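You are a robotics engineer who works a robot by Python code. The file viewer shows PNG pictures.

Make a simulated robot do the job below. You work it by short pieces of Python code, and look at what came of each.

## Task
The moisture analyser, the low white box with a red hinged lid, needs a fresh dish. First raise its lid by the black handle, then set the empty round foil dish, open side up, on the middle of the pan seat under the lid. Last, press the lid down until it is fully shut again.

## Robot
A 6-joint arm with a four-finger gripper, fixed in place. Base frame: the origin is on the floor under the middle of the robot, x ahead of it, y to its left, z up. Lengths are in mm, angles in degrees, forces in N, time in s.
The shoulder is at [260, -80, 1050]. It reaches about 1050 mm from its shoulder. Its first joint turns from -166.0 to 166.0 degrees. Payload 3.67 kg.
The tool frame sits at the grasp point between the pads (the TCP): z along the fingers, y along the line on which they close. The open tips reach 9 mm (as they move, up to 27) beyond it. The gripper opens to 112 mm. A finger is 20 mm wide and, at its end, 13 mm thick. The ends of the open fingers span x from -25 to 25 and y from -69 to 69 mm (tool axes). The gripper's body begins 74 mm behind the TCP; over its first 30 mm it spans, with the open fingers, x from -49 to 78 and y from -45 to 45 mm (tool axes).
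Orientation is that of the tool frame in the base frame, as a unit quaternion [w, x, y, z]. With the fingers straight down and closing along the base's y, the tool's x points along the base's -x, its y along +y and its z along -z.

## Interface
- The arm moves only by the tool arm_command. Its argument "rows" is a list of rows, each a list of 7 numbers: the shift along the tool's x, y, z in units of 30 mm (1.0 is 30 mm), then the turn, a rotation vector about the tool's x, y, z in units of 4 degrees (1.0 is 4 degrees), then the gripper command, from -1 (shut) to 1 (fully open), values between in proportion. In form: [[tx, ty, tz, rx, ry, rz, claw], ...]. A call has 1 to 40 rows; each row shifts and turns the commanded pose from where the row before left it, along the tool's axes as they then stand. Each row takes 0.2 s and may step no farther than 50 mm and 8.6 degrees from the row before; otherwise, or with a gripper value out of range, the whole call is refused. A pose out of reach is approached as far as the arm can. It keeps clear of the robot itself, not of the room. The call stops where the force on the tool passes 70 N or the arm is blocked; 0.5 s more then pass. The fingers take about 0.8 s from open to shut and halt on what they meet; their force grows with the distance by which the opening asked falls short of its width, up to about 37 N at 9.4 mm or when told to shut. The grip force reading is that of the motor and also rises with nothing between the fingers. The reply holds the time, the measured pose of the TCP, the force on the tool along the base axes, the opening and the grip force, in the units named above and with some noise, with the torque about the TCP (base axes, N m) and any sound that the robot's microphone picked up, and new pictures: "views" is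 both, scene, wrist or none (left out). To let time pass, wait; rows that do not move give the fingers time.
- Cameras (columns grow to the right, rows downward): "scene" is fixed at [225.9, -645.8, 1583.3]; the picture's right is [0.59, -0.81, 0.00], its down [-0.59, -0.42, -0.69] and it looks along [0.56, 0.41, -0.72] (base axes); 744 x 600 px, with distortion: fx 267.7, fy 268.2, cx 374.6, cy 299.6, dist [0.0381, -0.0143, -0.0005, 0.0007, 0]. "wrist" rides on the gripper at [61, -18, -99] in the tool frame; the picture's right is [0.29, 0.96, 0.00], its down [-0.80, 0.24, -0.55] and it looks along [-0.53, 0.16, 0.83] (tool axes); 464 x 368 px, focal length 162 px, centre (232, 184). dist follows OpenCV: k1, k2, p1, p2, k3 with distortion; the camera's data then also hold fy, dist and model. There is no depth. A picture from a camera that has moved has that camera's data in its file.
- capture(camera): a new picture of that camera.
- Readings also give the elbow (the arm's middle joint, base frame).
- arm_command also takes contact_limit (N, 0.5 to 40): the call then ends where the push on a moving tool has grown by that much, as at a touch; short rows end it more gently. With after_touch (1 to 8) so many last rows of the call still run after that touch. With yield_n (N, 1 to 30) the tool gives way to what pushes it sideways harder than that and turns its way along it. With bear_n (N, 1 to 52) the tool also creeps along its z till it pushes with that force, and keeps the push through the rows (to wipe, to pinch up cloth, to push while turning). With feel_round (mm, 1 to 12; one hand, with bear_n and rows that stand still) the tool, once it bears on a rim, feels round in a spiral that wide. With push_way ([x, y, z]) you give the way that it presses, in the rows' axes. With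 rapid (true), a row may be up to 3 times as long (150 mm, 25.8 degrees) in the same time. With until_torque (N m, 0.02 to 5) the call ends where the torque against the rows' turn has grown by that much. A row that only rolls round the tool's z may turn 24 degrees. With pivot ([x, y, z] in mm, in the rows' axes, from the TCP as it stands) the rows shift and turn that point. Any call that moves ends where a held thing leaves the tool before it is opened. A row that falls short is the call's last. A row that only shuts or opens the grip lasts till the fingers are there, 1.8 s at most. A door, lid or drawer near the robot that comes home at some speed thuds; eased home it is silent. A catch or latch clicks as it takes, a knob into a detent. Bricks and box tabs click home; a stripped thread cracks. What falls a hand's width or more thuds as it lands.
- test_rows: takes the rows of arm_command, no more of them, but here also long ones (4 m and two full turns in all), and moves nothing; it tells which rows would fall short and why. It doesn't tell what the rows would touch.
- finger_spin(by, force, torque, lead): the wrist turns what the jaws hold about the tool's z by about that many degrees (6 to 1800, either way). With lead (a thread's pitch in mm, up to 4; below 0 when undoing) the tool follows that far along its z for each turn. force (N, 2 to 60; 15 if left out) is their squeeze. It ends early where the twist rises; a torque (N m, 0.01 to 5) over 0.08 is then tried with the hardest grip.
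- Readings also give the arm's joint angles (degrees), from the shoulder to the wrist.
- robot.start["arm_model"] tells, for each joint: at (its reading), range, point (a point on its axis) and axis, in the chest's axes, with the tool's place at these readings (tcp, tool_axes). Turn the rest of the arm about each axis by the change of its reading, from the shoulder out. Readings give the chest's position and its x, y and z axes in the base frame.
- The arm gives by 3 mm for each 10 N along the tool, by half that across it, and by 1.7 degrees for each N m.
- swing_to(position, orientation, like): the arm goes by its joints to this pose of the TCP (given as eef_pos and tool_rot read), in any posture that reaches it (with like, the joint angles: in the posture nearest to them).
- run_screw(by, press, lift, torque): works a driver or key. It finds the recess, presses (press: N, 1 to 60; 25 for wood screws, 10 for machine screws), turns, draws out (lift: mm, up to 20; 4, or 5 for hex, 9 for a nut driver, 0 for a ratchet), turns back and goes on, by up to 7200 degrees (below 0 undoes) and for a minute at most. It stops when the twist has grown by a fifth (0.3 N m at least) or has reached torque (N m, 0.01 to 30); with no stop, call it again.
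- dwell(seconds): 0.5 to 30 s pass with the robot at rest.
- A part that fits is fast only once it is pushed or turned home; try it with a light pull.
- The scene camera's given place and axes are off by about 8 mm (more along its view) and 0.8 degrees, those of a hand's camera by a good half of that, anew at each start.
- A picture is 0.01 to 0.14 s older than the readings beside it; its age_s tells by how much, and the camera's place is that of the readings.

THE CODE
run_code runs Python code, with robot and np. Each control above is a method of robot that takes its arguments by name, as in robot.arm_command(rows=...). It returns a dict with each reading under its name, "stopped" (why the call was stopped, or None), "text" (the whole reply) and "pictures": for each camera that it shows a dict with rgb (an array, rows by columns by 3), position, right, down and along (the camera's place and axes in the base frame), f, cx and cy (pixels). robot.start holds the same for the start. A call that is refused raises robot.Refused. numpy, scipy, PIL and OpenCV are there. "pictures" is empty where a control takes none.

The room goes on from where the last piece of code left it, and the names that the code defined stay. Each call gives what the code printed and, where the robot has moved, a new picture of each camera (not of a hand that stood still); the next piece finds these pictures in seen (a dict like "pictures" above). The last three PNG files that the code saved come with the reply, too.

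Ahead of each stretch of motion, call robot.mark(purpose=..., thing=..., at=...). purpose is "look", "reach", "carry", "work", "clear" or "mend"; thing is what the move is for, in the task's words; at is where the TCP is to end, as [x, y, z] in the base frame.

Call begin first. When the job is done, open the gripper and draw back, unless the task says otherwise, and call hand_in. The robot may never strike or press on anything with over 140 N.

Request:
begin()

```text
The code runs in /workdir/runs/start0.
time_s: 0.0
eef_pos: [439.6, -373.1, 1407.5]
tool_rot: [-0.001, 0.0, 1.0, 0.0]
ft_force: [0.8, -0.2, -0.6]
moment: [0.02, 0.02, 0.01]
width: 111.9
grip_force: 0.1
joint angles: [47.1, -5.9, 0.0, 75.3, 0.0, 110.6, -47.1]
elbow: [256.3, -77.5, 1477.0]
chest position: [260.8, -0.6, 1049.2]
chest axes: [[1.0, 0.0004, -0.0012], [-0.0004, 1.0, 0.0009], [0.0012, -0.0009, 1.0]]
at 0 s; pictures: scene, wrist
```

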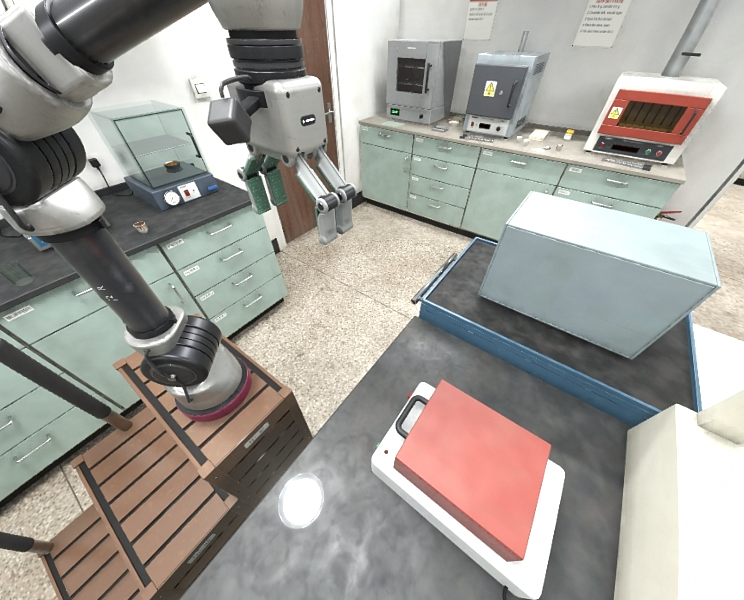

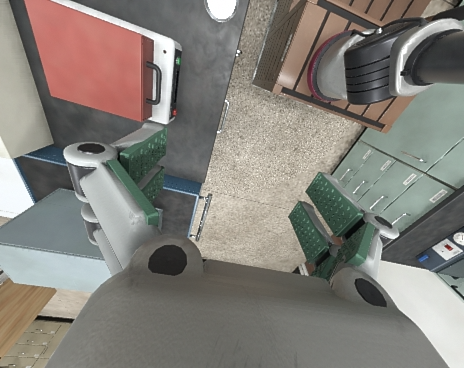

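```python
import numpy as np, cv2
from PIL import Image
s=robot.start
for k,v in s.items():
    if k!='pictures': print(k, v)
for c,p in s['pictures'].items():
    print(c,{k:v for k,v in p.items() if k!='rgb'})
def crop(p,x0,y0,x1,y1,sc,name,grid=20):
    im=p['rgb'][y0:y1,x0:x1]
    im=cv2.resize(im,None,fx=sc,fy=sc,interpolation=cv2.INTER_CUBIC).copy()
    if grid:
        for x in range((x0//grid+1)*grid,x1,grid):
            X=int((x-x0+0.5)*sc); cv2.line(im,(X,0),(X,8),(255,255,0),1); cv2.putText(im,str(x),(X-12,20),0,0.4,(255,255,0),1)
        for y in range((y0//grid+1)*grid,y1,grid):
            Y=int((y-y0+0.5)*sc); cv2.line(im,(0,Y),(8,Y),(255,255,0),1); cv2.putText(im,str(y),(10,Y+4),0,0.4,(255,255,0),1)
    Image.fromarray(im).save(name)
crop(s['pictures']['scene'],350,360,590,600,4,'a.png')
crop(s['pictures']['wrist'],10,0,260,150,4,'b.png')
crop(s['pictures']['scene'],250,450,350,550,8,'c.png',10)
```

```text
stopped None
text time_s: 0.0
eef_pos: [439.6, -373.1, 1407.5]
tool_rot: [-0.001, 0.0, 1.0, 0.0]
ft_force: [0.8, -0.2, -0.6]
moment: [0.02, 0.02, 0.01]
width: 111.9
grip_force: 0.1
joint angles: [47.1, -5.9, 0.0, 75.3, 0.0, 110.6, -47.1]
elbow: [256.3, -77.5, 1477.0]
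chest position: [260.8, -0.6, 1049.2]
chest axes: [[1.0, 0.0004, -0.0012], [-0.0004, 1.0, 0.0009], [0.0012, -0.0009, 1.0]]
time_s 0.0
eef_pos [439.6, -373.1, 1407.5]
tool_rot [-0.001, 0.0, 1.0, 0.0]
ft_force [0.8, -0.2, -0.6]
moment [0.02, 0.02, 0.01]
width 111.9
grip_force 0.1
joint angles [47.1, -5.9, 0.0, 75.3, 0.0, 110.6, -47.1]
elbow [256.3, -77.5, 1477.0]
chest position [260.8, -0.6, 1049.2]
chest axes [[1.0, 0.0004, -0.0012], [-0.0004, 1.0, 0.0009], [0.0012, -0.0009, 1.0]]
arm_model {'at': [47.08, -5.89, 0.0, 75.3, -0.02, 110.6, -47.11], 'range': [[-164.0, 164.0], [-84.0, 118.0], [0.0, 0.0], [2.0, 147.0], [-164.0, 164.0], [-115.0, 115.0], [-172.0, 172.0]], 'point': [[-1.0, -79.2, -148.9], [-1.2, -79.1, 1.1], [-10.3, -69.4, 127.6], [-4.2, -76.0, 427.0], [62.8, -148.1, 507.0], [175.1, -370.3, 597.2], [175.2, -370.3, 527.2]], 'axis': [[0.0012, -0.0009, -1.0], [0.7324, 0.6809, 0.0003], [0.0, 0.0, 0.0], [0.7324, 0.6809, 0.0003], [0.637, -0.6852, 0.3531], [0.7324, 0.6808, -0.0001], [0.0009, -0.0011, -1.0]], 'slides': [False, False, False, False, False, False, False], 'tcp': [175.3, -370.5, 360.7], 'tool_axes': [[-1.0, -0.0004, -0.0009], [-0.0004, 1.0, -0.0011], [0.0009, -0.0011, -1.0]]}
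scene {'position': array([ 225.9, -645.8, 1583.3]), 'right': array([ 0.5872, -0.8094,  0.    ]), 'down': array([-0.5855, -0.4248, -0.6905]), 'along': array([ 0.5589,  0.4055, -0.7233]), 'f': 267.7, 'cx': 374.6, 'cy': 299.6, 'fy': 268.2, 'dist': array([ 0.0381, -0.0143, -0.0005,  0.0007,  0.    ]), 'model': 'radial', 'age_s': 0.043}
wrist {'position': array([ 378.8, -391.7, 1508.3]), 'right': array([-0.2889,  0.9574,  0.0017]), 'down': array([0.7977, 0.2397, 0.5533]), 'along': array([ 0.5293,  0.1612, -0.833 ]), 'f': 161.8, 'cx': 232.0, 'cy': 184.0, 'age_s': 0.028}
at 0 s; pictures: a.png, b.png, c.png
```

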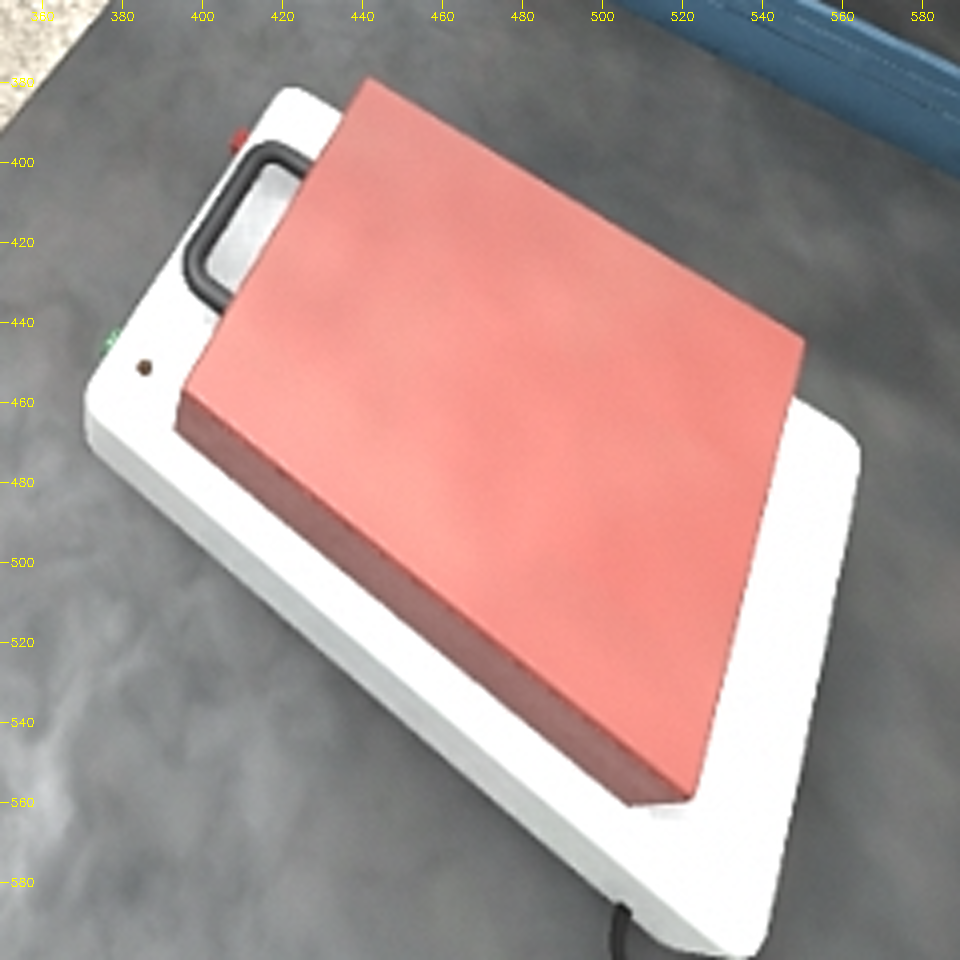

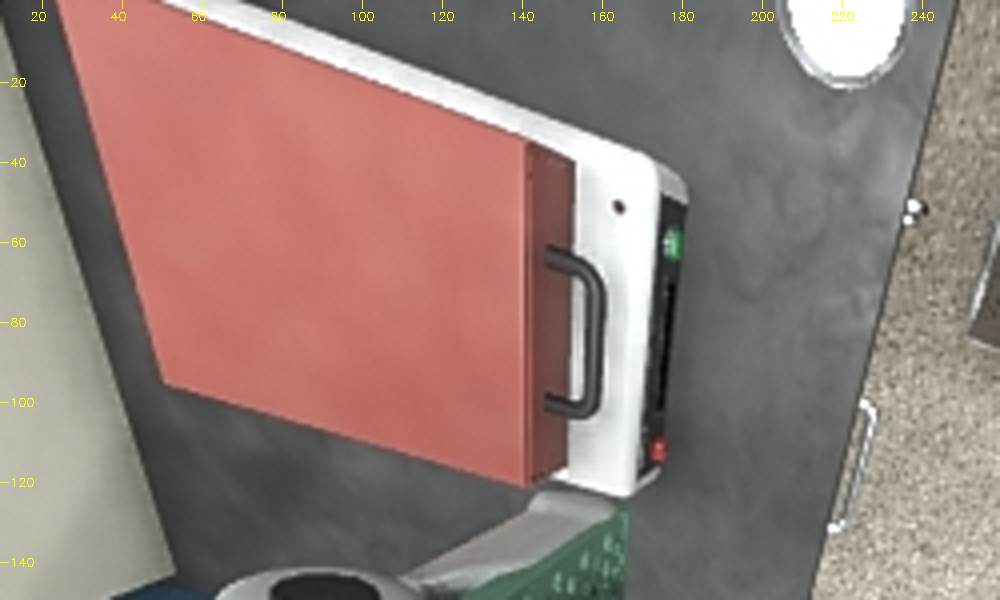

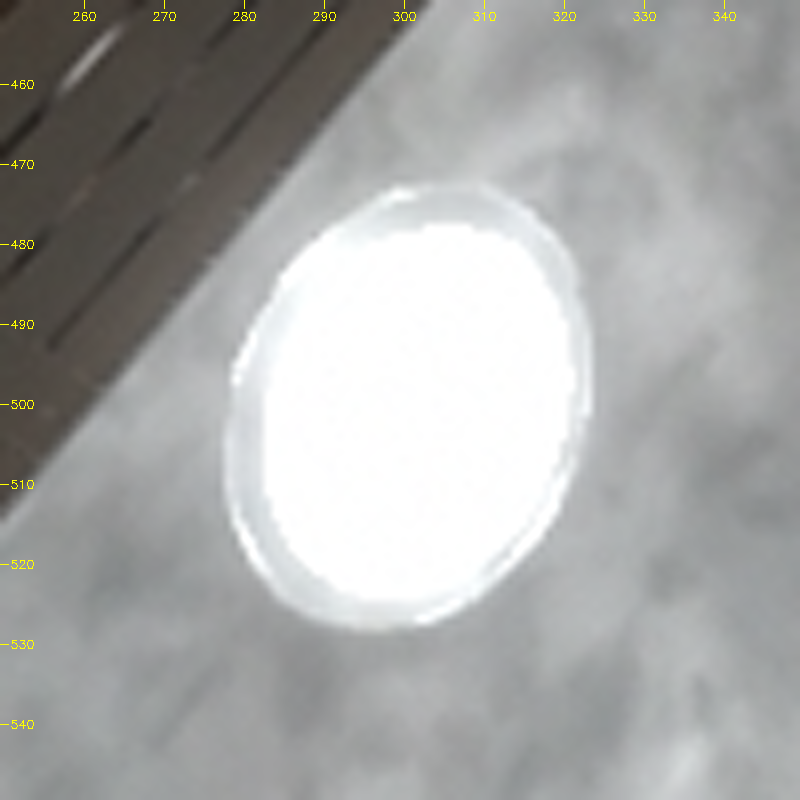

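```python
from scipy.spatial.transform import Rotation as Rot
np.set_printoptions(precision=1,suppress=True)
def ray(p,u,v):
    if 'dist' in p:
        K=np.array([[p['f'],0,p['cx']],[0,p['fy'],p['cy']],[0,0,1.]])
        x,y=cv2.undistortPoints(np.array([[[u,v]]],float),K,np.array(p['dist']))[0,0]
    else:
        x,y=(u-p['cx'])/p['f'],(v-p['cy'])/p['f']
    d=x*np.array(p['right'])+y*np.array(p['down'])+np.array(p['along'])
    return np.array(p['position'],float),d/np.linalg.norm(d)
def proj(p,P):
    P=np.atleast_2d(P)-np.array(p['position'])
    c=np.stack([P@np.array(p['right']),P@np.array(p['down']),P@np.array(p['along'])],1)
    x,y=c[:,0]/c[:,2],c[:,1]/c[:,2]
    if 'dist' in p:
        k1,k2,p1,p2,k3=p['dist']; r2=x*x+y*y; k=1+k1*r2+k2*r2*r2+k3*r2**3
        x,y=x*k+2*p1*x*y+p2*(r2+2*x*x), y*k+p1*(r2+2*y*y)+2*p2*x*y
    return np.stack([p['cx']+p['f']*x,p['cy']+p.get('fy',p['f'])*y],1)
def tri(*obs):
    A=np.zeros((3,3));b=np.zeros(3);R=[]
    for p,u,v in obs:
        o,d=ray(p,u,v);M=np.eye(3)-np.outer(d,d);A+=M;b+=M@o;R.append((o,M))
    X=np.linalg.solve(A,b)
    return X,[round(float(np.linalg.norm(M@(X-o))),1) for o,M in R]
def onz(p,u,v,z):
    o,d=ray(p,u,v);return o+d*(z-o[2])/d[2]
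S0=s['pictures']['scene'];W0=s['pictures']['wrist']
pts={'FN':((395.3,456.3),(141.3,34.5)),'FF':((441.5,378.8),(141,120.8)),'BF':((550.3,444.8),(50.5,95)),'FNb':((393,466.5),(153,40)),'dot':((385.7,451.3),(164.3,51.2)),'red':((409.5,394),(174,111.5)),'green':((377.5,445),(178,60.5)),'hN':((397.5,427),(157.5,67)),'hF':((416,397.5),(156.5,100.5))}
for k,(a,b) in pts.items(): print(k,*tri((S0,*a),(W0,*b)))
def avg(cam,n=8):
    L=[robot.capture(camera=cam) for i in range(n)]
    L=[l['pictures'][cam] if 'pictures' in l else l for l in L]
    p=dict(L[0]); p['rgb']=np.mean([l['rgb'] for l in L],0).round().astype(np.uint8)
    for k in ['position','right','down','along']: p[k]=np.mean([l[k] for l in L],0)
    return p
S0=avg('scene');W0=avg('wrist')
print(W0['position'])
crop(S0,0,0,744,600,2,'a.png',50)
crop(W0,0,0,464,368,3,'b.png',50)
crop(S0,365,370,465,480,9,'c.png',10)
```

```text
FN [ 359.1 -599.6 1035. ] [4.1, 4.1]
FF [ 544.6 -600.3 1037.8] [4.5, 4.5]
BF [ 544.5 -818.4 1038.4] [5.4, 5.4]
FNb [ 358.2 -600.2  969.4] [5.2, 5.2]
dot [ 372.4 -573.1  965.3] [5.0, 5.0]
red [ 521.9 -544.5  929.1] [4.6, 4.6]
green [ 381.5 -547.   926.6] [5.8, 5.8]
hN [ 410.4 -572.6 1011. ] [3.2, 3.2]
hF [ 487.7 -572.4 1008.5] [4.1, 4.1]
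[ 378.8 -391.7 1508.3]
at 0 s; pictures: a.png, b.png, c.png
```

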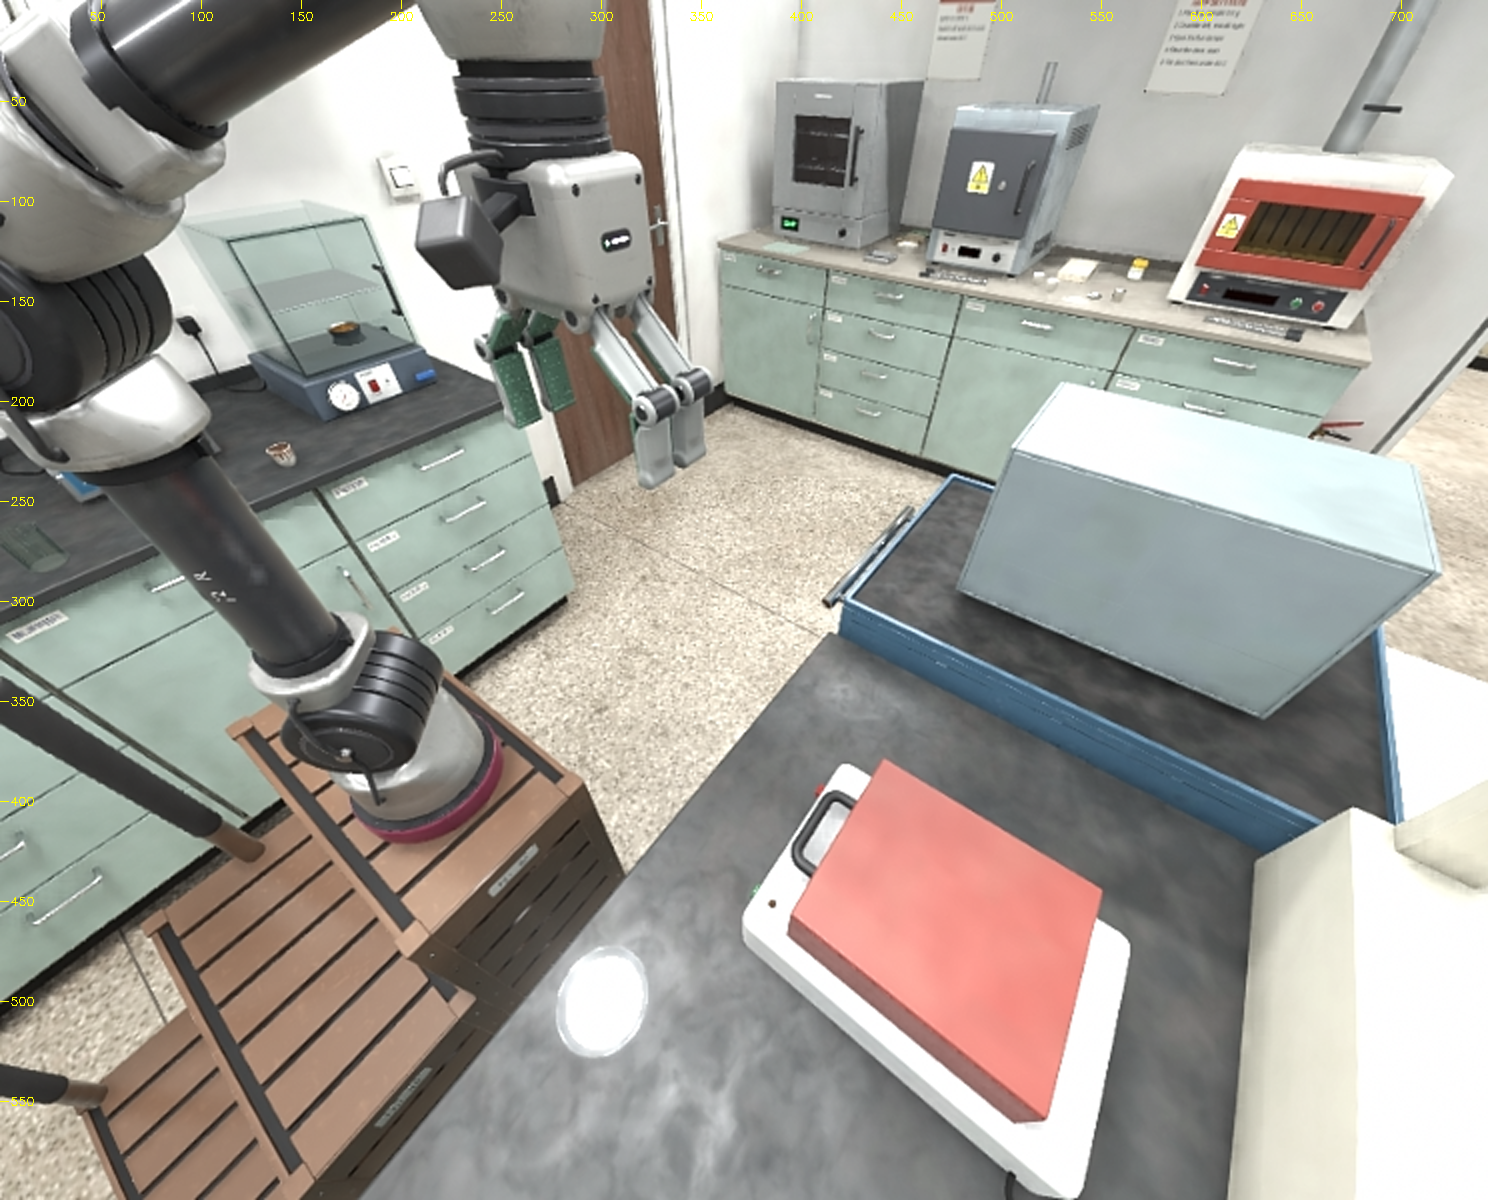

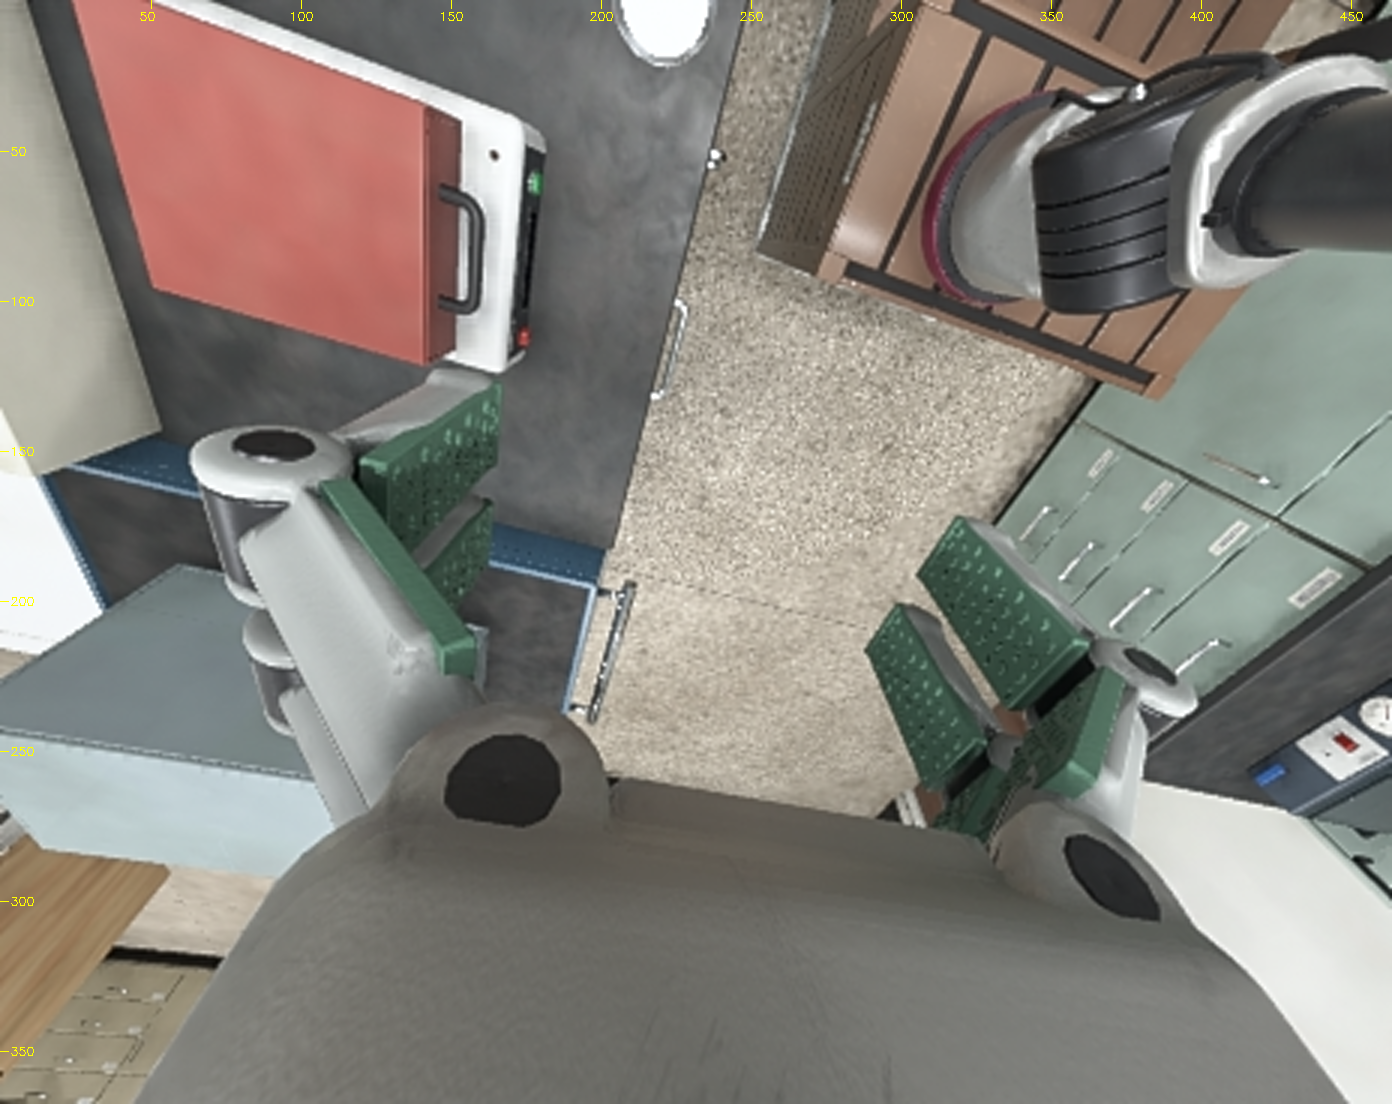

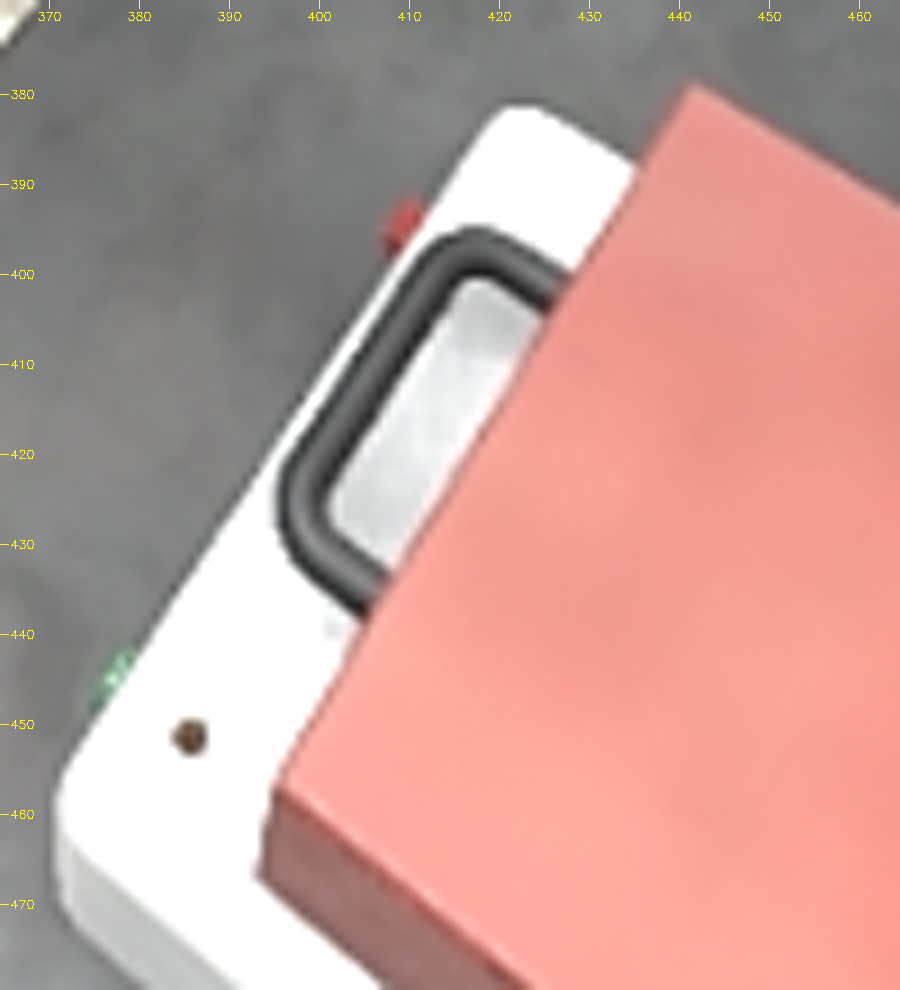

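```python
def Rq(q): return Rot.from_quat([q[1],q[2],q[3],q[0]]).as_matrix()
R0=Rq(s['tool_rot']);P0=np.array(s['eef_pos'])
tips=np.array([[x,y,9] for y in(-56,56) for x in (25,5,-5,-25)],float)
print(proj(W0,P0+tips@R0.T)); print(proj(S0,P0+tips@R0.T))
def cropm(p,x0,y0,x1,y1,sc,name,P=None,grid=10,lines=None):
    crop(p,x0,y0,x1,y1,sc,name,grid); im=np.array(Image.open(name))
    if P is not None:
        for u,v in proj(p,P): cv2.circle(im,(int((u-x0+.5)*sc),int((v-y0+.5)*sc)),2,(255,0,255),-1)
    Image.fromarray(im).save(name)
cropm(W0,100,110,380,280,5,'a.png',P0+tips@R0.T)
cropm(S0,225,140,365,260,8,'b.png',P0+tips@R0.T)
crop(W0,130,0,250,130,8,'c.png',10)
for z in (890,900,910,920):
    a=np.array([onz(S0,u,v,z) for u,v in [(305,472),(296,528.3),(277.5,505),(323.7,497)]]);print(z,a, onz(W0,221,21.5,z),onz(W0,205,3,z),onz(W0,237,3,z))
```

```text
[[160.1 120.2]
 [158.7 148.5]
 [158.  160.8]
 [156.9 182.4]
 [312.5 165.1]
 [299.1 186. ]
 [293.1 195.2]
 [282.5 211.7]]
[[321.5 237.9]
 [332.6 230.6]
 [337.9 227.2]
 [347.9 220.6]
 [262.  210.5]
 [273.6 204.9]
 [279.2 202.2]
 [289.8 197.1]]
890 [[ 247.8 -440.5  890. ]
 [ 172.5 -494.7  890. ]
 [ 175.1 -436.9  890. ]
 [ 239.7 -504.5  890. ]] [ 266.5 -456.1  890. ] [ 244.8 -505.3  890. ] [ 220.4 -424.6  890. ]
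900 [[ 247.5 -443.5  900. ]
 [ 173.2 -496.8  900. ]
 [ 175.8 -439.9  900. ]
 [ 239.5 -506.5  900. ]] [ 268.3 -455.   900. ] [ 246.9 -503.4  900. ] [ 222.9 -424.1  900. ]
910 [[ 247.2 -446.4  910. ]
 [ 174.  -499.   910. ]
 [ 176.6 -442.9  910. ]
 [ 239.3 -508.6  910. ]] [ 270.1 -454.   910. ] [ 249.1 -501.6  910. ] [ 225.5 -423.6  910. ]
920 [[ 246.9 -449.4  920. ]
 [ 174.8 -501.2  920. ]
 [ 177.3 -445.9  920. ]
 [ 239.1 -510.6  920. ]] [ 272. -453.  920.] [ 251.3 -499.7  920. ] [ 228.1 -423.   920. ]
at 0 s; pictures: a.png, b.png, c.png
```

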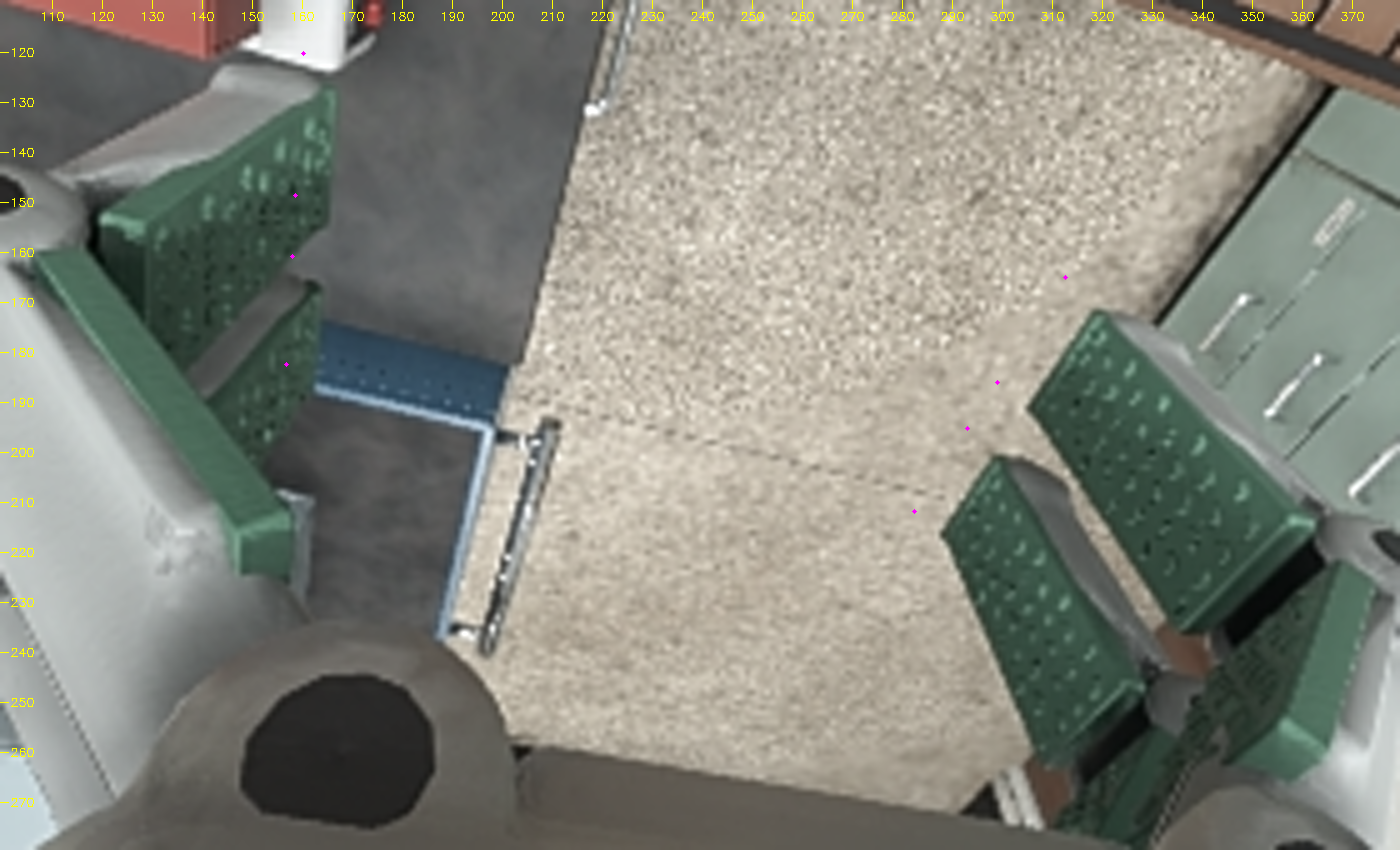

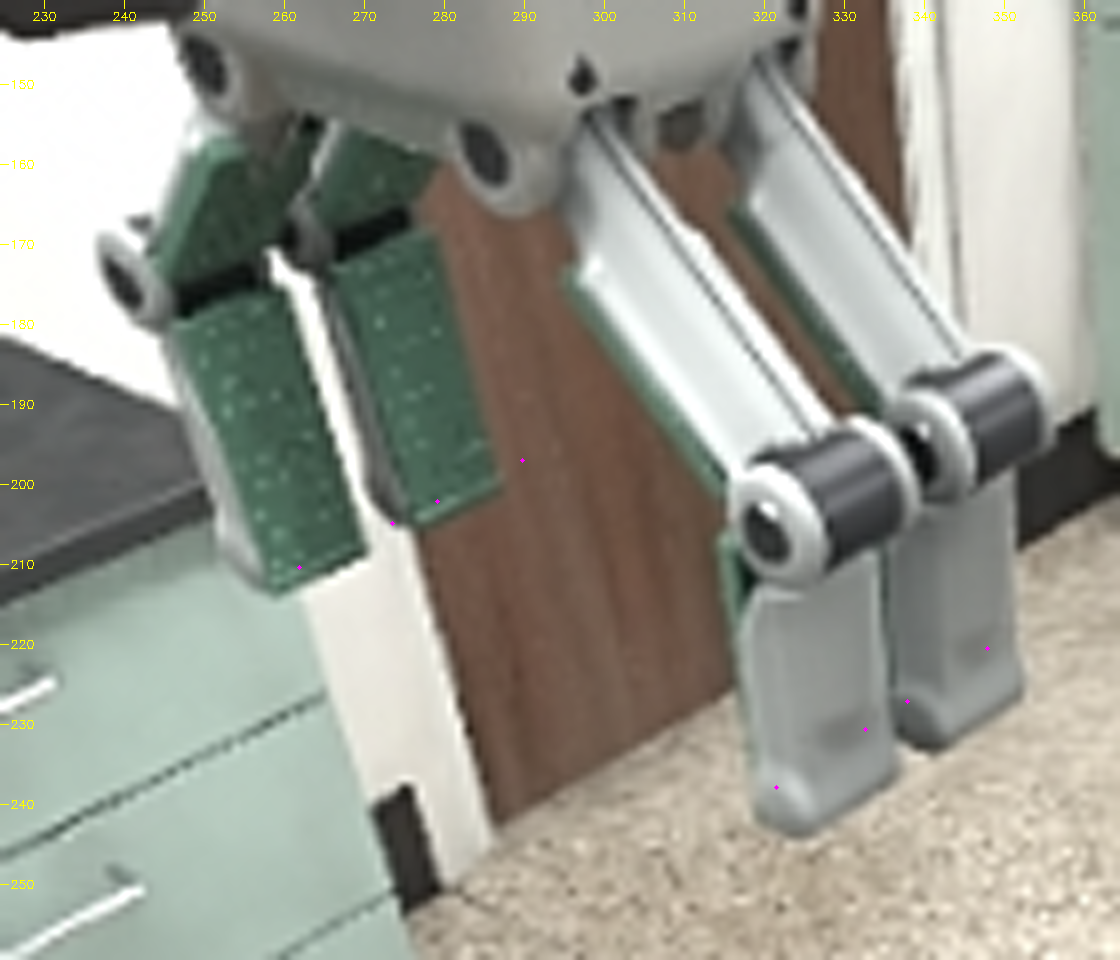

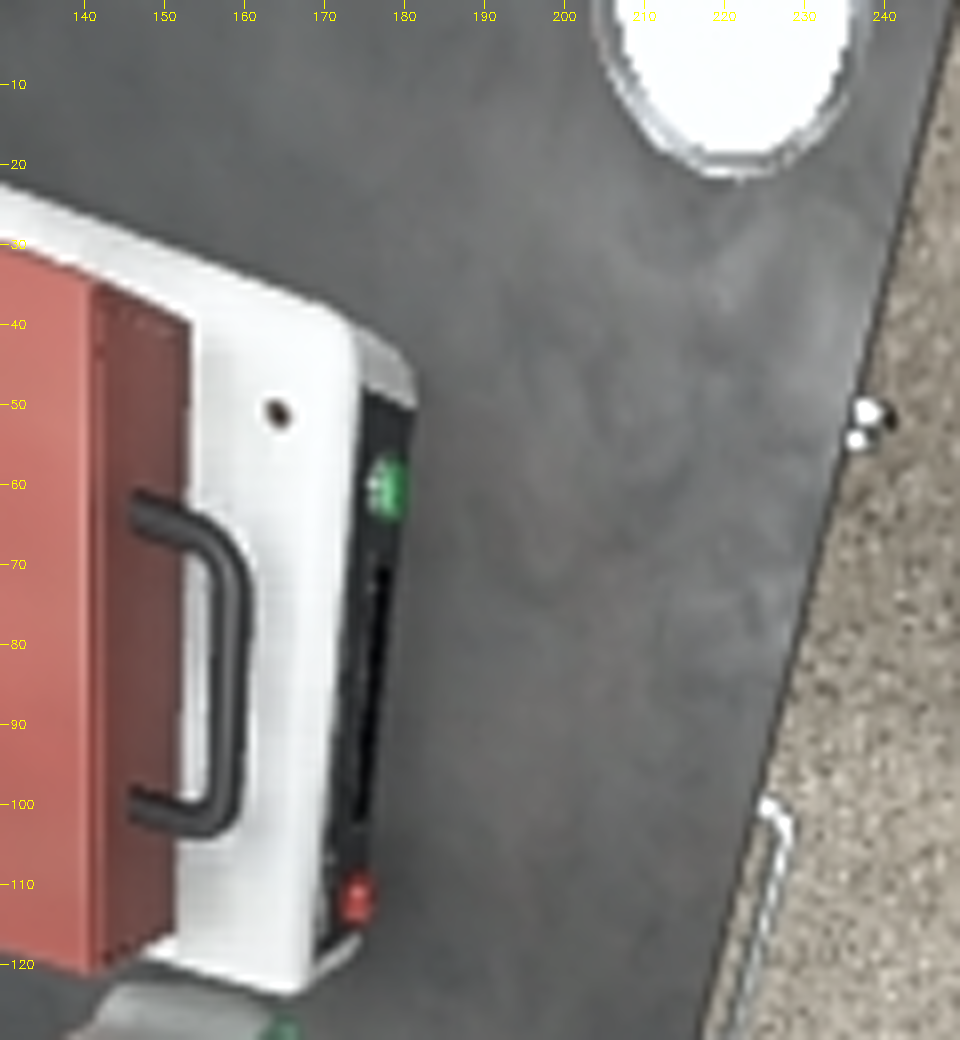

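```python
from scipy.optimize import least_squares
def corr(p,c):
    q=dict(p);M=np.stack([p['right'],p['down'],p['along']],1)
    M2=M@Rot.from_rotvec(np.radians(c[3:6])).as_matrix()
    q['position']=np.array(p['position'])+M@c[:3];q['right'],q['down'],q['along']=M2.T
    return q
wt=[(166.5,127.3),(165,154.5),(164,166.3),(162.3,187.5),(318.7,171.5),(305.2,191.3),(299,200.7),(288,216.3)]
st=[(258.5,214),(270.5,208.5),(276,205.5),(287.2,200.3)]
TW=P0+tips@R0.T
def lidpts(l):
    cx,yf,zt,w,d,h,a=l;ex=np.array([np.cos(np.radians(a)),np.sin(np.radians(a)),0]);ey=np.array([-ex[1],ex[0],0]);o=np.array([cx,yf,zt]);ez=np.array([0,0,1.])
    return dict(FN=o-ex*w/2,FF=o+ex*w/2,BF=o+ex*w/2-ey*d,BN=o-ex*w/2-ey*d,FNb=o-ex*w/2-ez*h,BNb=o-ex*w/2-ey*d-ez*h,FFb=o+ex*w/2-ez*h)
lobsS={'FN':(395.3,456.3),'FF':(441.5,378.6),'BF':(550.3,444.8),'BN':(522.5,558.8),'FNb':(393,466.7),'BNb':(506.5,560.8)}
lobsW={'FN':(141.3,34.5),'FF':(141,121),'BF':(50.5,95),'FNb':(153.2,40),'FFb':(151.3,116.3)}
free={'dot':((385.7,451.3),(164.3,51.2)),'red':((409.5,394.5),(174,111.5)),'green':((377.8,445),(178,60.5))}
def res(x):
    S=corr(S0,x[:6]);W=corr(W0,x[6:12]);L=lidpts(x[12:19]);r=[x[:6]/[5,5,8,.5,.5,.5],x[6:12]/[3,3,4,.3,.3,.3]]
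    r+=[(proj(W,TW)-wt).ravel()/1.0,(proj(S,TW[4:])-st).ravel()/1.0]
    for k,v in lobsS.items(): r.append((proj(S,L[k])[0]-v)/.5)
    for k,v in lobsW.items(): r.append((proj(W,L[k])[0]-v)/.5)
    for i,(k,(a,b)) in enumerate(free.items()):
        X=x[19+3*i:22+3*i];r+=[(proj(S,X)[0]-a)/.7,(proj(W,X)[0]-b)/.7]
    return np.concatenate(r)
x0=np.r_[np.zeros(12),452,-600,1037,185,218,68,0,372,-573,965,522,-544,929,381,-547,927]
o=least_squares(res,x0);x=o.x
np.set_printoptions(precision=2)
print(x[:6],x[6:12],x[12:19],x[19:],o.cost,sep='\n');print(np.sqrt(np.diag(np.linalg.inv(o.jac.T@o.jac)))[:19]);print(o.fun)
cS,cW=x[:6],x[6:12];S=corr(S0,cS);W=corr(W0,cW)
for k,(a,b) in pts.items(): print(k,*tri((S,*a),(W,*b)))
def circ(Q):
    A=np.c_[2*Q[:,:2],np.ones(len(Q))];k=np.linalg.lstsq(A,(Q[:,:2]**2).sum(1),rcond=None)[0];return k[:2],np.sqrt(k[2]+k[0]**2+k[1]**2)
for z in (890,900,910,920):
    print(z,circ(np.array([onz(S,u,v,z) for u,v in [(305,472),(296,528.3),(277.5,505),(323.7,497)]])),circ(np.array([onz(W,u,v,z) for u,v in [(221,21.7),(203.8,2),(238,2),(209,15),(233,15)]])))
```

```text
[ 1.36 -0.74  5.55  0.85  0.26 -0.08]
[-4.38 -4.19  0.38  0.09 -0.07  0.01]
[ 449.92 -596.59 1059.96  178.53  209.12   63.72   -0.35]
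[ 374.05 -570.45  994.62  515.71 -544.01  960.67  382.98 -545.89  958.71]
8.515883190868156
[2.91 2.84 5.44 0.28 0.3  0.2  0.63 0.61 0.58 0.24 0.22 0.19 2.53 4.01
 8.81 3.84 4.56 2.03 0.26]
[ 0.27 -0.15  0.69  1.7   0.52 -0.17 -1.46 -1.4   0.09  0.3  -0.24  0.04
  0.47 -0.5  -0.15  0.1  -0.07  0.35  0.02  0.33  0.12 -0.68 -0.36  0.05
 -0.34 -0.28 -0.38  0.34  0.03 -0.21 -0.07 -0.28  0.1   0.06 -0.25  0.16
 -0.5   0.47 -0.21  0.73  0.66  0.31 -0.02  0.54  0.24 -0.44 -0.12 -1.33
 -0.72 -0.69  0.28  0.9   0.19 -0.28  0.62  0.12 -0.17  0.4   0.15 -0.07
  0.15 -0.14 -0.26  0.17 -0.26  0.31  0.24 -0.1   0.24 -0.22]
FN [ 361.22 -595.98 1058.88] [0.3, 0.3]
FF [ 537.69 -597.06 1061.86] [0.8, 0.8]
BF [ 537.78 -805.67 1060.66] [0.3, 0.3]
FNb [ 360.55 -596.25  997.99] [0.5, 0.5]
dot [ 374.09 -570.47  994.75] [0.3, 0.3]
red [ 515.38 -543.52  962.61] [1.0, 1.0]
green [ 382.78 -545.65  959.53] [0.8, 0.8]
hN [ 409.89 -570.21 1037.43] [1.4, 1.4]
hF [ 483.25 -570.16 1035.14] [1.0, 1.0]
890 (array([ 225.19, -463.44]), np.float64(46.513250998915716)) (array([ 221.03, -473.78]), np.float64(45.52439486360678))
900 (array([ 225.26, -466.06]), np.float64(45.83894532279863)) (array([ 223.56, -472.53]), np.float64(44.784951179492474))
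910 (array([ 225.34, -468.68]), np.float64(45.16463964667873)) (array([ 226.09, -471.28]), np.float64(44.04550749538104))
920 (array([ 225.41, -471.3 ]), np.float64(44.490333970567335)) (array([ 228.63, -470.03]), np.float64(43.30606381126623))
at 0 s; pictures: none, as the robot has not moved
```

```python
from scipy.spatial.transform import Slerp
def Rp(p,yaw=0):
    p=np.radians(p);R=np.stack([[-1,0,0],[0,np.sin(p),-np.cos(p)],[0,-np.cos(p),-np.sin(p)]],1).astype(float)
    return Rot.from_euler('z',yaw,degrees=True).as_matrix()@R
claw=lambda w: float(np.clip(2*w/112-1,-1,1))
cur=dict(P=P0.copy(),R=R0.copy(),w=112.)
def torows(poses,P=None,R=None):
    P=cur['P'] if P is None else P;R=cur['R'] if R is None else R;rows=[]
    for p,r,w in poses:
        rows.append([*(R.T@(p-P)/30),*(Rot.from_matrix(R.T@r).as_rotvec(degrees=True)/4),claw(w)]);P,R=p,r
    return [[float(v) for v in r] for r in rows]
def line(P1,R1,w1,P=None,R=None,w=None,vmax=40,amax=7,n=None,ease=True):
    P=cur['P'] if P is None else P;R=cur['R'] if R is None else R;w=cur['w'] if w is None else w
    P1=np.array(P1,float);rv=Rot.from_matrix(R.T@R1).as_rotvec()
    k=1.5 if ease else 1
    n=n or max(2,int(np.ceil(k*max(np.linalg.norm(P1-P)/vmax,np.degrees(np.linalg.norm(rv))/amax))))
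    t=np.arange(1,n+1)/n;t=3*t*t-2*t**3 if ease else t
    return [(P+(P1-P)*a,R@Rot.from_rotvec(rv*a).as_matrix(),w+(w1-w)*a) for a in t]
def run(poses,sync=False,**kw):
    global last
    r=robot.arm_command(rows=torows(poses),**kw);last=r
    print(r['text'])
    cur.update(P=poses[-1][0].copy(),R=poses[-1][1].copy(),w=poses[-1][2])
    Pm,Rm=np.array(r['eef_pos']),Rq(r['tool_rot'])
    print('err',Pm-cur['P'],Rot.from_matrix(Rm@cur['R'].T).as_rotvec(degrees=True))
    if r['stopped'] or sync: cur.update(P=Pm,R=Rm)
    return r
pa=line([448,-493,1094],Rp(38),44)
pb=line([448,-558,1040],Rp(35),30,*pa[-1])
print(robot.test_rows(rows=torows(pa+pb))['text'])
```

```text
would fall short: row 11, 12, 13 (row 11: joint 3 at its end (1 is at the shoulder); short by 8.0 mm and 1.0 degrees; another posture of the arm reaches the last pose)
at 0 s; pictures: scene, wrist
```

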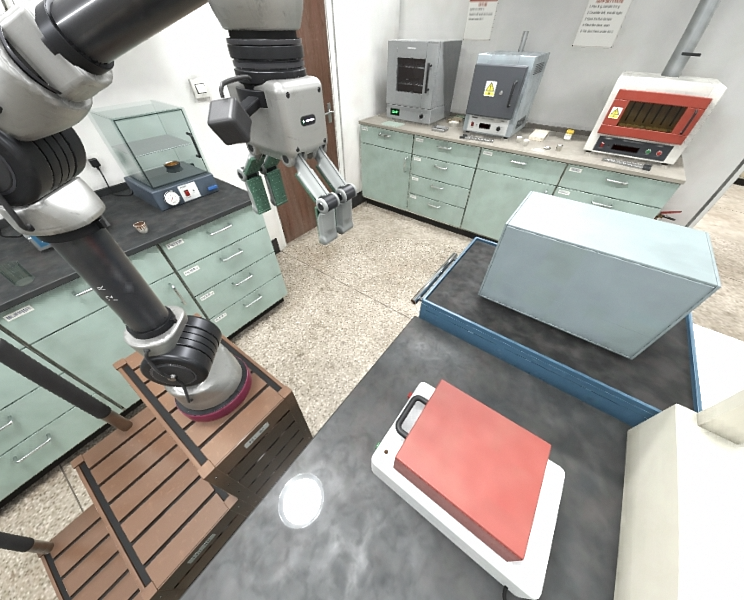

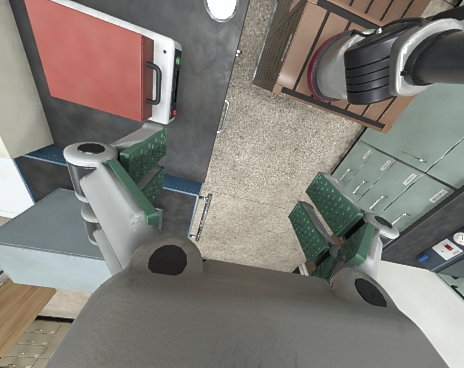

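```python
am=s['arm_model'];CH=np.array(s['chest position'])
def fk(q,pts=False):
    R=np.eye(3);t=np.zeros(3);O=[]
    for i in range(7):
        a=np.array(am['axis'][i]);p=np.array(am['point'][i]);O.append(R@p+t+CH)
        if not a.any(): continue
        Ri=Rot.from_rotvec(a/np.linalg.norm(a)*np.radians(q[i]-am['at'][i])).as_matrix()
        t=t+R@(p-Ri@p);R=R@Ri
    P=R@np.array(am['tcp'])+t+CH;Rt=R@np.array(am['tool_axes']).T
    return (P,Rt,np.array(O)) if pts else (P,Rt)
def ik(P,R,q0=None):
    q0=np.array(am['at'] if q0 is None else q0,float)
    def f(q):
        p,r=fk(q);return np.r_[p-P,Rot.from_matrix(r@R.T).as_rotvec(degrees=True)*5,(q-q0)*1e-3]
    return least_squares(f,q0).x
for p in (35,40,45,50,55):
    z=Rp(p)[:,2]
    for d in (100,70,14):
        print(p,d,ik(np.array([448,-570,1030])-d*z,Rp(p)))
```

```text
35 100 [  54.74   -6.95   -0.    152.75 -115.89   31.74   51.76]
35 70 [  59.32   -2.22    0.    150.71 -125.62   30.98   58.65]
35 14 [  65.26    6.57    0.    145.89 -138.89   31.48   68.11]
40 100 [  53.46   -7.68   -0.    149.71 -100.98   27.71   37.81]
40 70 [  58.33   -3.14   -0.    148.33 -112.54   25.84   46.36]
40 14 [  64.94    5.53    0.    144.22 -130.2    25.18   59.73]
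45 100 [ 51.57  -7.55   0.   145.83 -82.45  26.34  20.86]
45 70 [ 56.26  -3.31   0.   145.4  -94.1   23.22  29.73]
45 14 [  63.72    4.99    0.    142.59 -116.28   20.47   47.01]
50 100 [ 50.1   -6.63   0.   140.77 -63.29  27.51   3.06]
50 70 [ 53.82  -2.72  -0.   141.22 -72.44  23.48  10.2 ]
50 14 [ 61.11   4.98   0.   140.46 -95.09  18.2   28.25]
55 100 [ 49.86  -5.07   0.   134.81 -46.53  30.66 -13.15]
55 70 [ 52.44  -1.46  -0.   135.72 -52.31  26.26  -8.55]
55 14 [ 57.84   5.64   0.   136.68 -68.94  19.13   5.06]
at 0 s; pictures: none, as the robot has not moved
```

```python
Pp=np.array([448,-570,1032])-90*Rp(48)[:,2]
pa=line(Pp,Rp(48),36,n=14)
print(robot.test_rows(rows=torows(pa))['text'])
robot.mark(purpose='reach',thing='black handle of the lid',at=[float(v) for v in Pp])
r1=run(pa)
S1=avg('scene');W1=avg('wrist')
crop(W1,0,0,464,368,3,'a.png',20)
```

```text
every row is in reach
time_s: 4.0
eef_pos: [446.6, -508.8, 1100.4]
tool_rot: [0.0, -0.001, 0.934, -0.357]
ft_force: [0.0, 0.2, 0.6]
moment: [-0.01, 0.0, 0.0]
width: 37.0
grip_force: 0.1
joint angles: [51.8, -6.9, 0.0, 143.0, -71.5, 25.7, 9.9]
elbow: [253.5, -70.9, 1476.4]
joints allow a turn about the tool's z of: [160.0, -180.0]
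chest position: [260.8, -0.7, 1049.2]
chest axes: [[1.0, 0.0, -0.0011], [0.0, 1.0, 0.0008], [0.0011, -0.0008, 1.0]]
err [-1.4   0.98  1.52] [0.16 0.04 0.11]
at 4 s; pictures: scene, wrist, a.png
```

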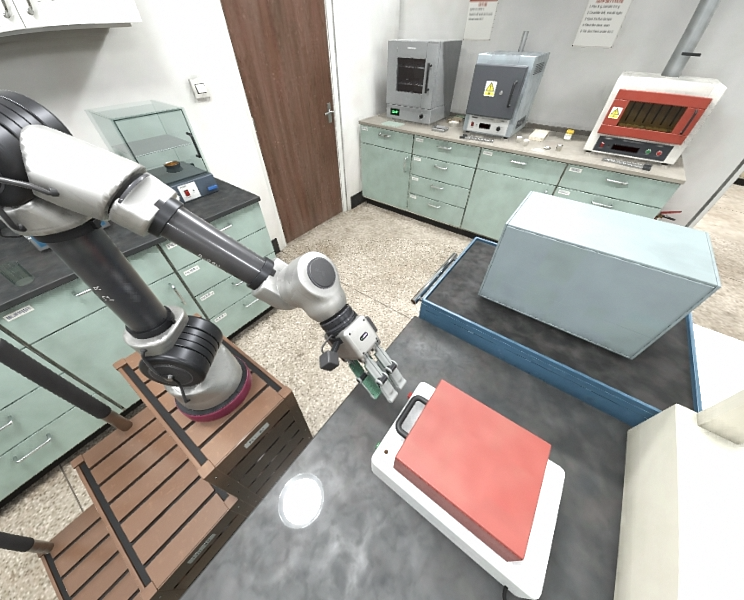

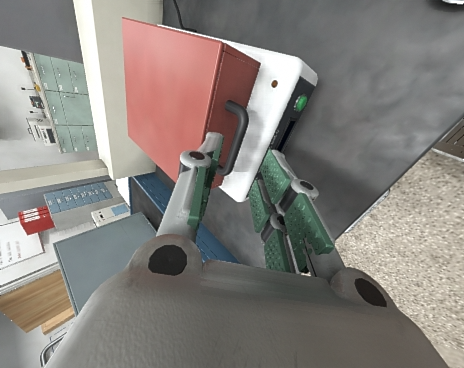

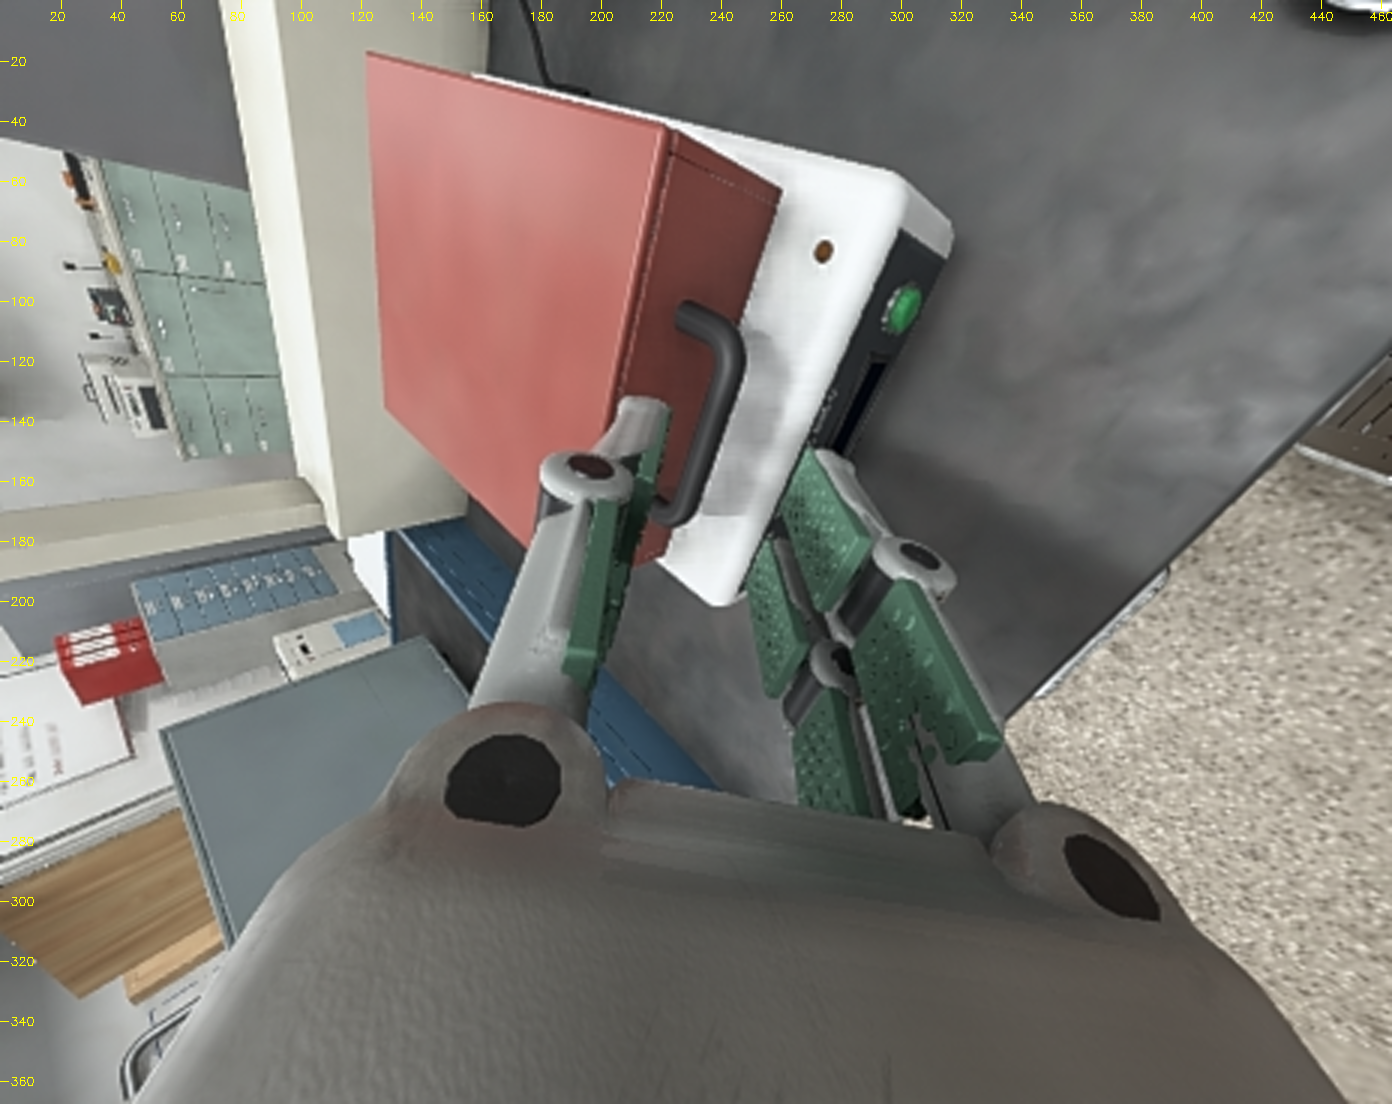

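```python
crop(W1,190,30,330,130,9,'a.png',10)
crop(W1,190,110,330,210,9,'b.png',10)
crop(W1,110,5,200,145,8,'c.png',10)
P1,R1=np.array(r1['eef_pos']),Rq(r1['tool_rot'])
print(R1.T@(W1['position']-P1),R0.T@(W0['position']-P0))
print(R1.T@np.stack([W1['right'],W1['down'],W1['along']],1)*100,R0.T@np.stack([W0['right'],W0['down'],W0['along']],1)*100)
c=robot.capture(camera='wrist');print(c.keys(),c.get('text'))
```

```text
[  61.56  -18.83 -100.66] [  61.    -18.6  -100.68]
[[ 28.65 -79.63 -53.26]
 [ 95.81  23.82  15.92]
 [  0.   -55.58  83.12]] [[ 28.89 -79.66 -53.1 ]
 [ 95.74  23.97  16.12]
 [ -0.11 -55.49  83.19]]
dict_keys(['stopped', 'text', 'taken', 'pictures']) taken
at 4 s; pictures: a.png, b.png, c.png
```

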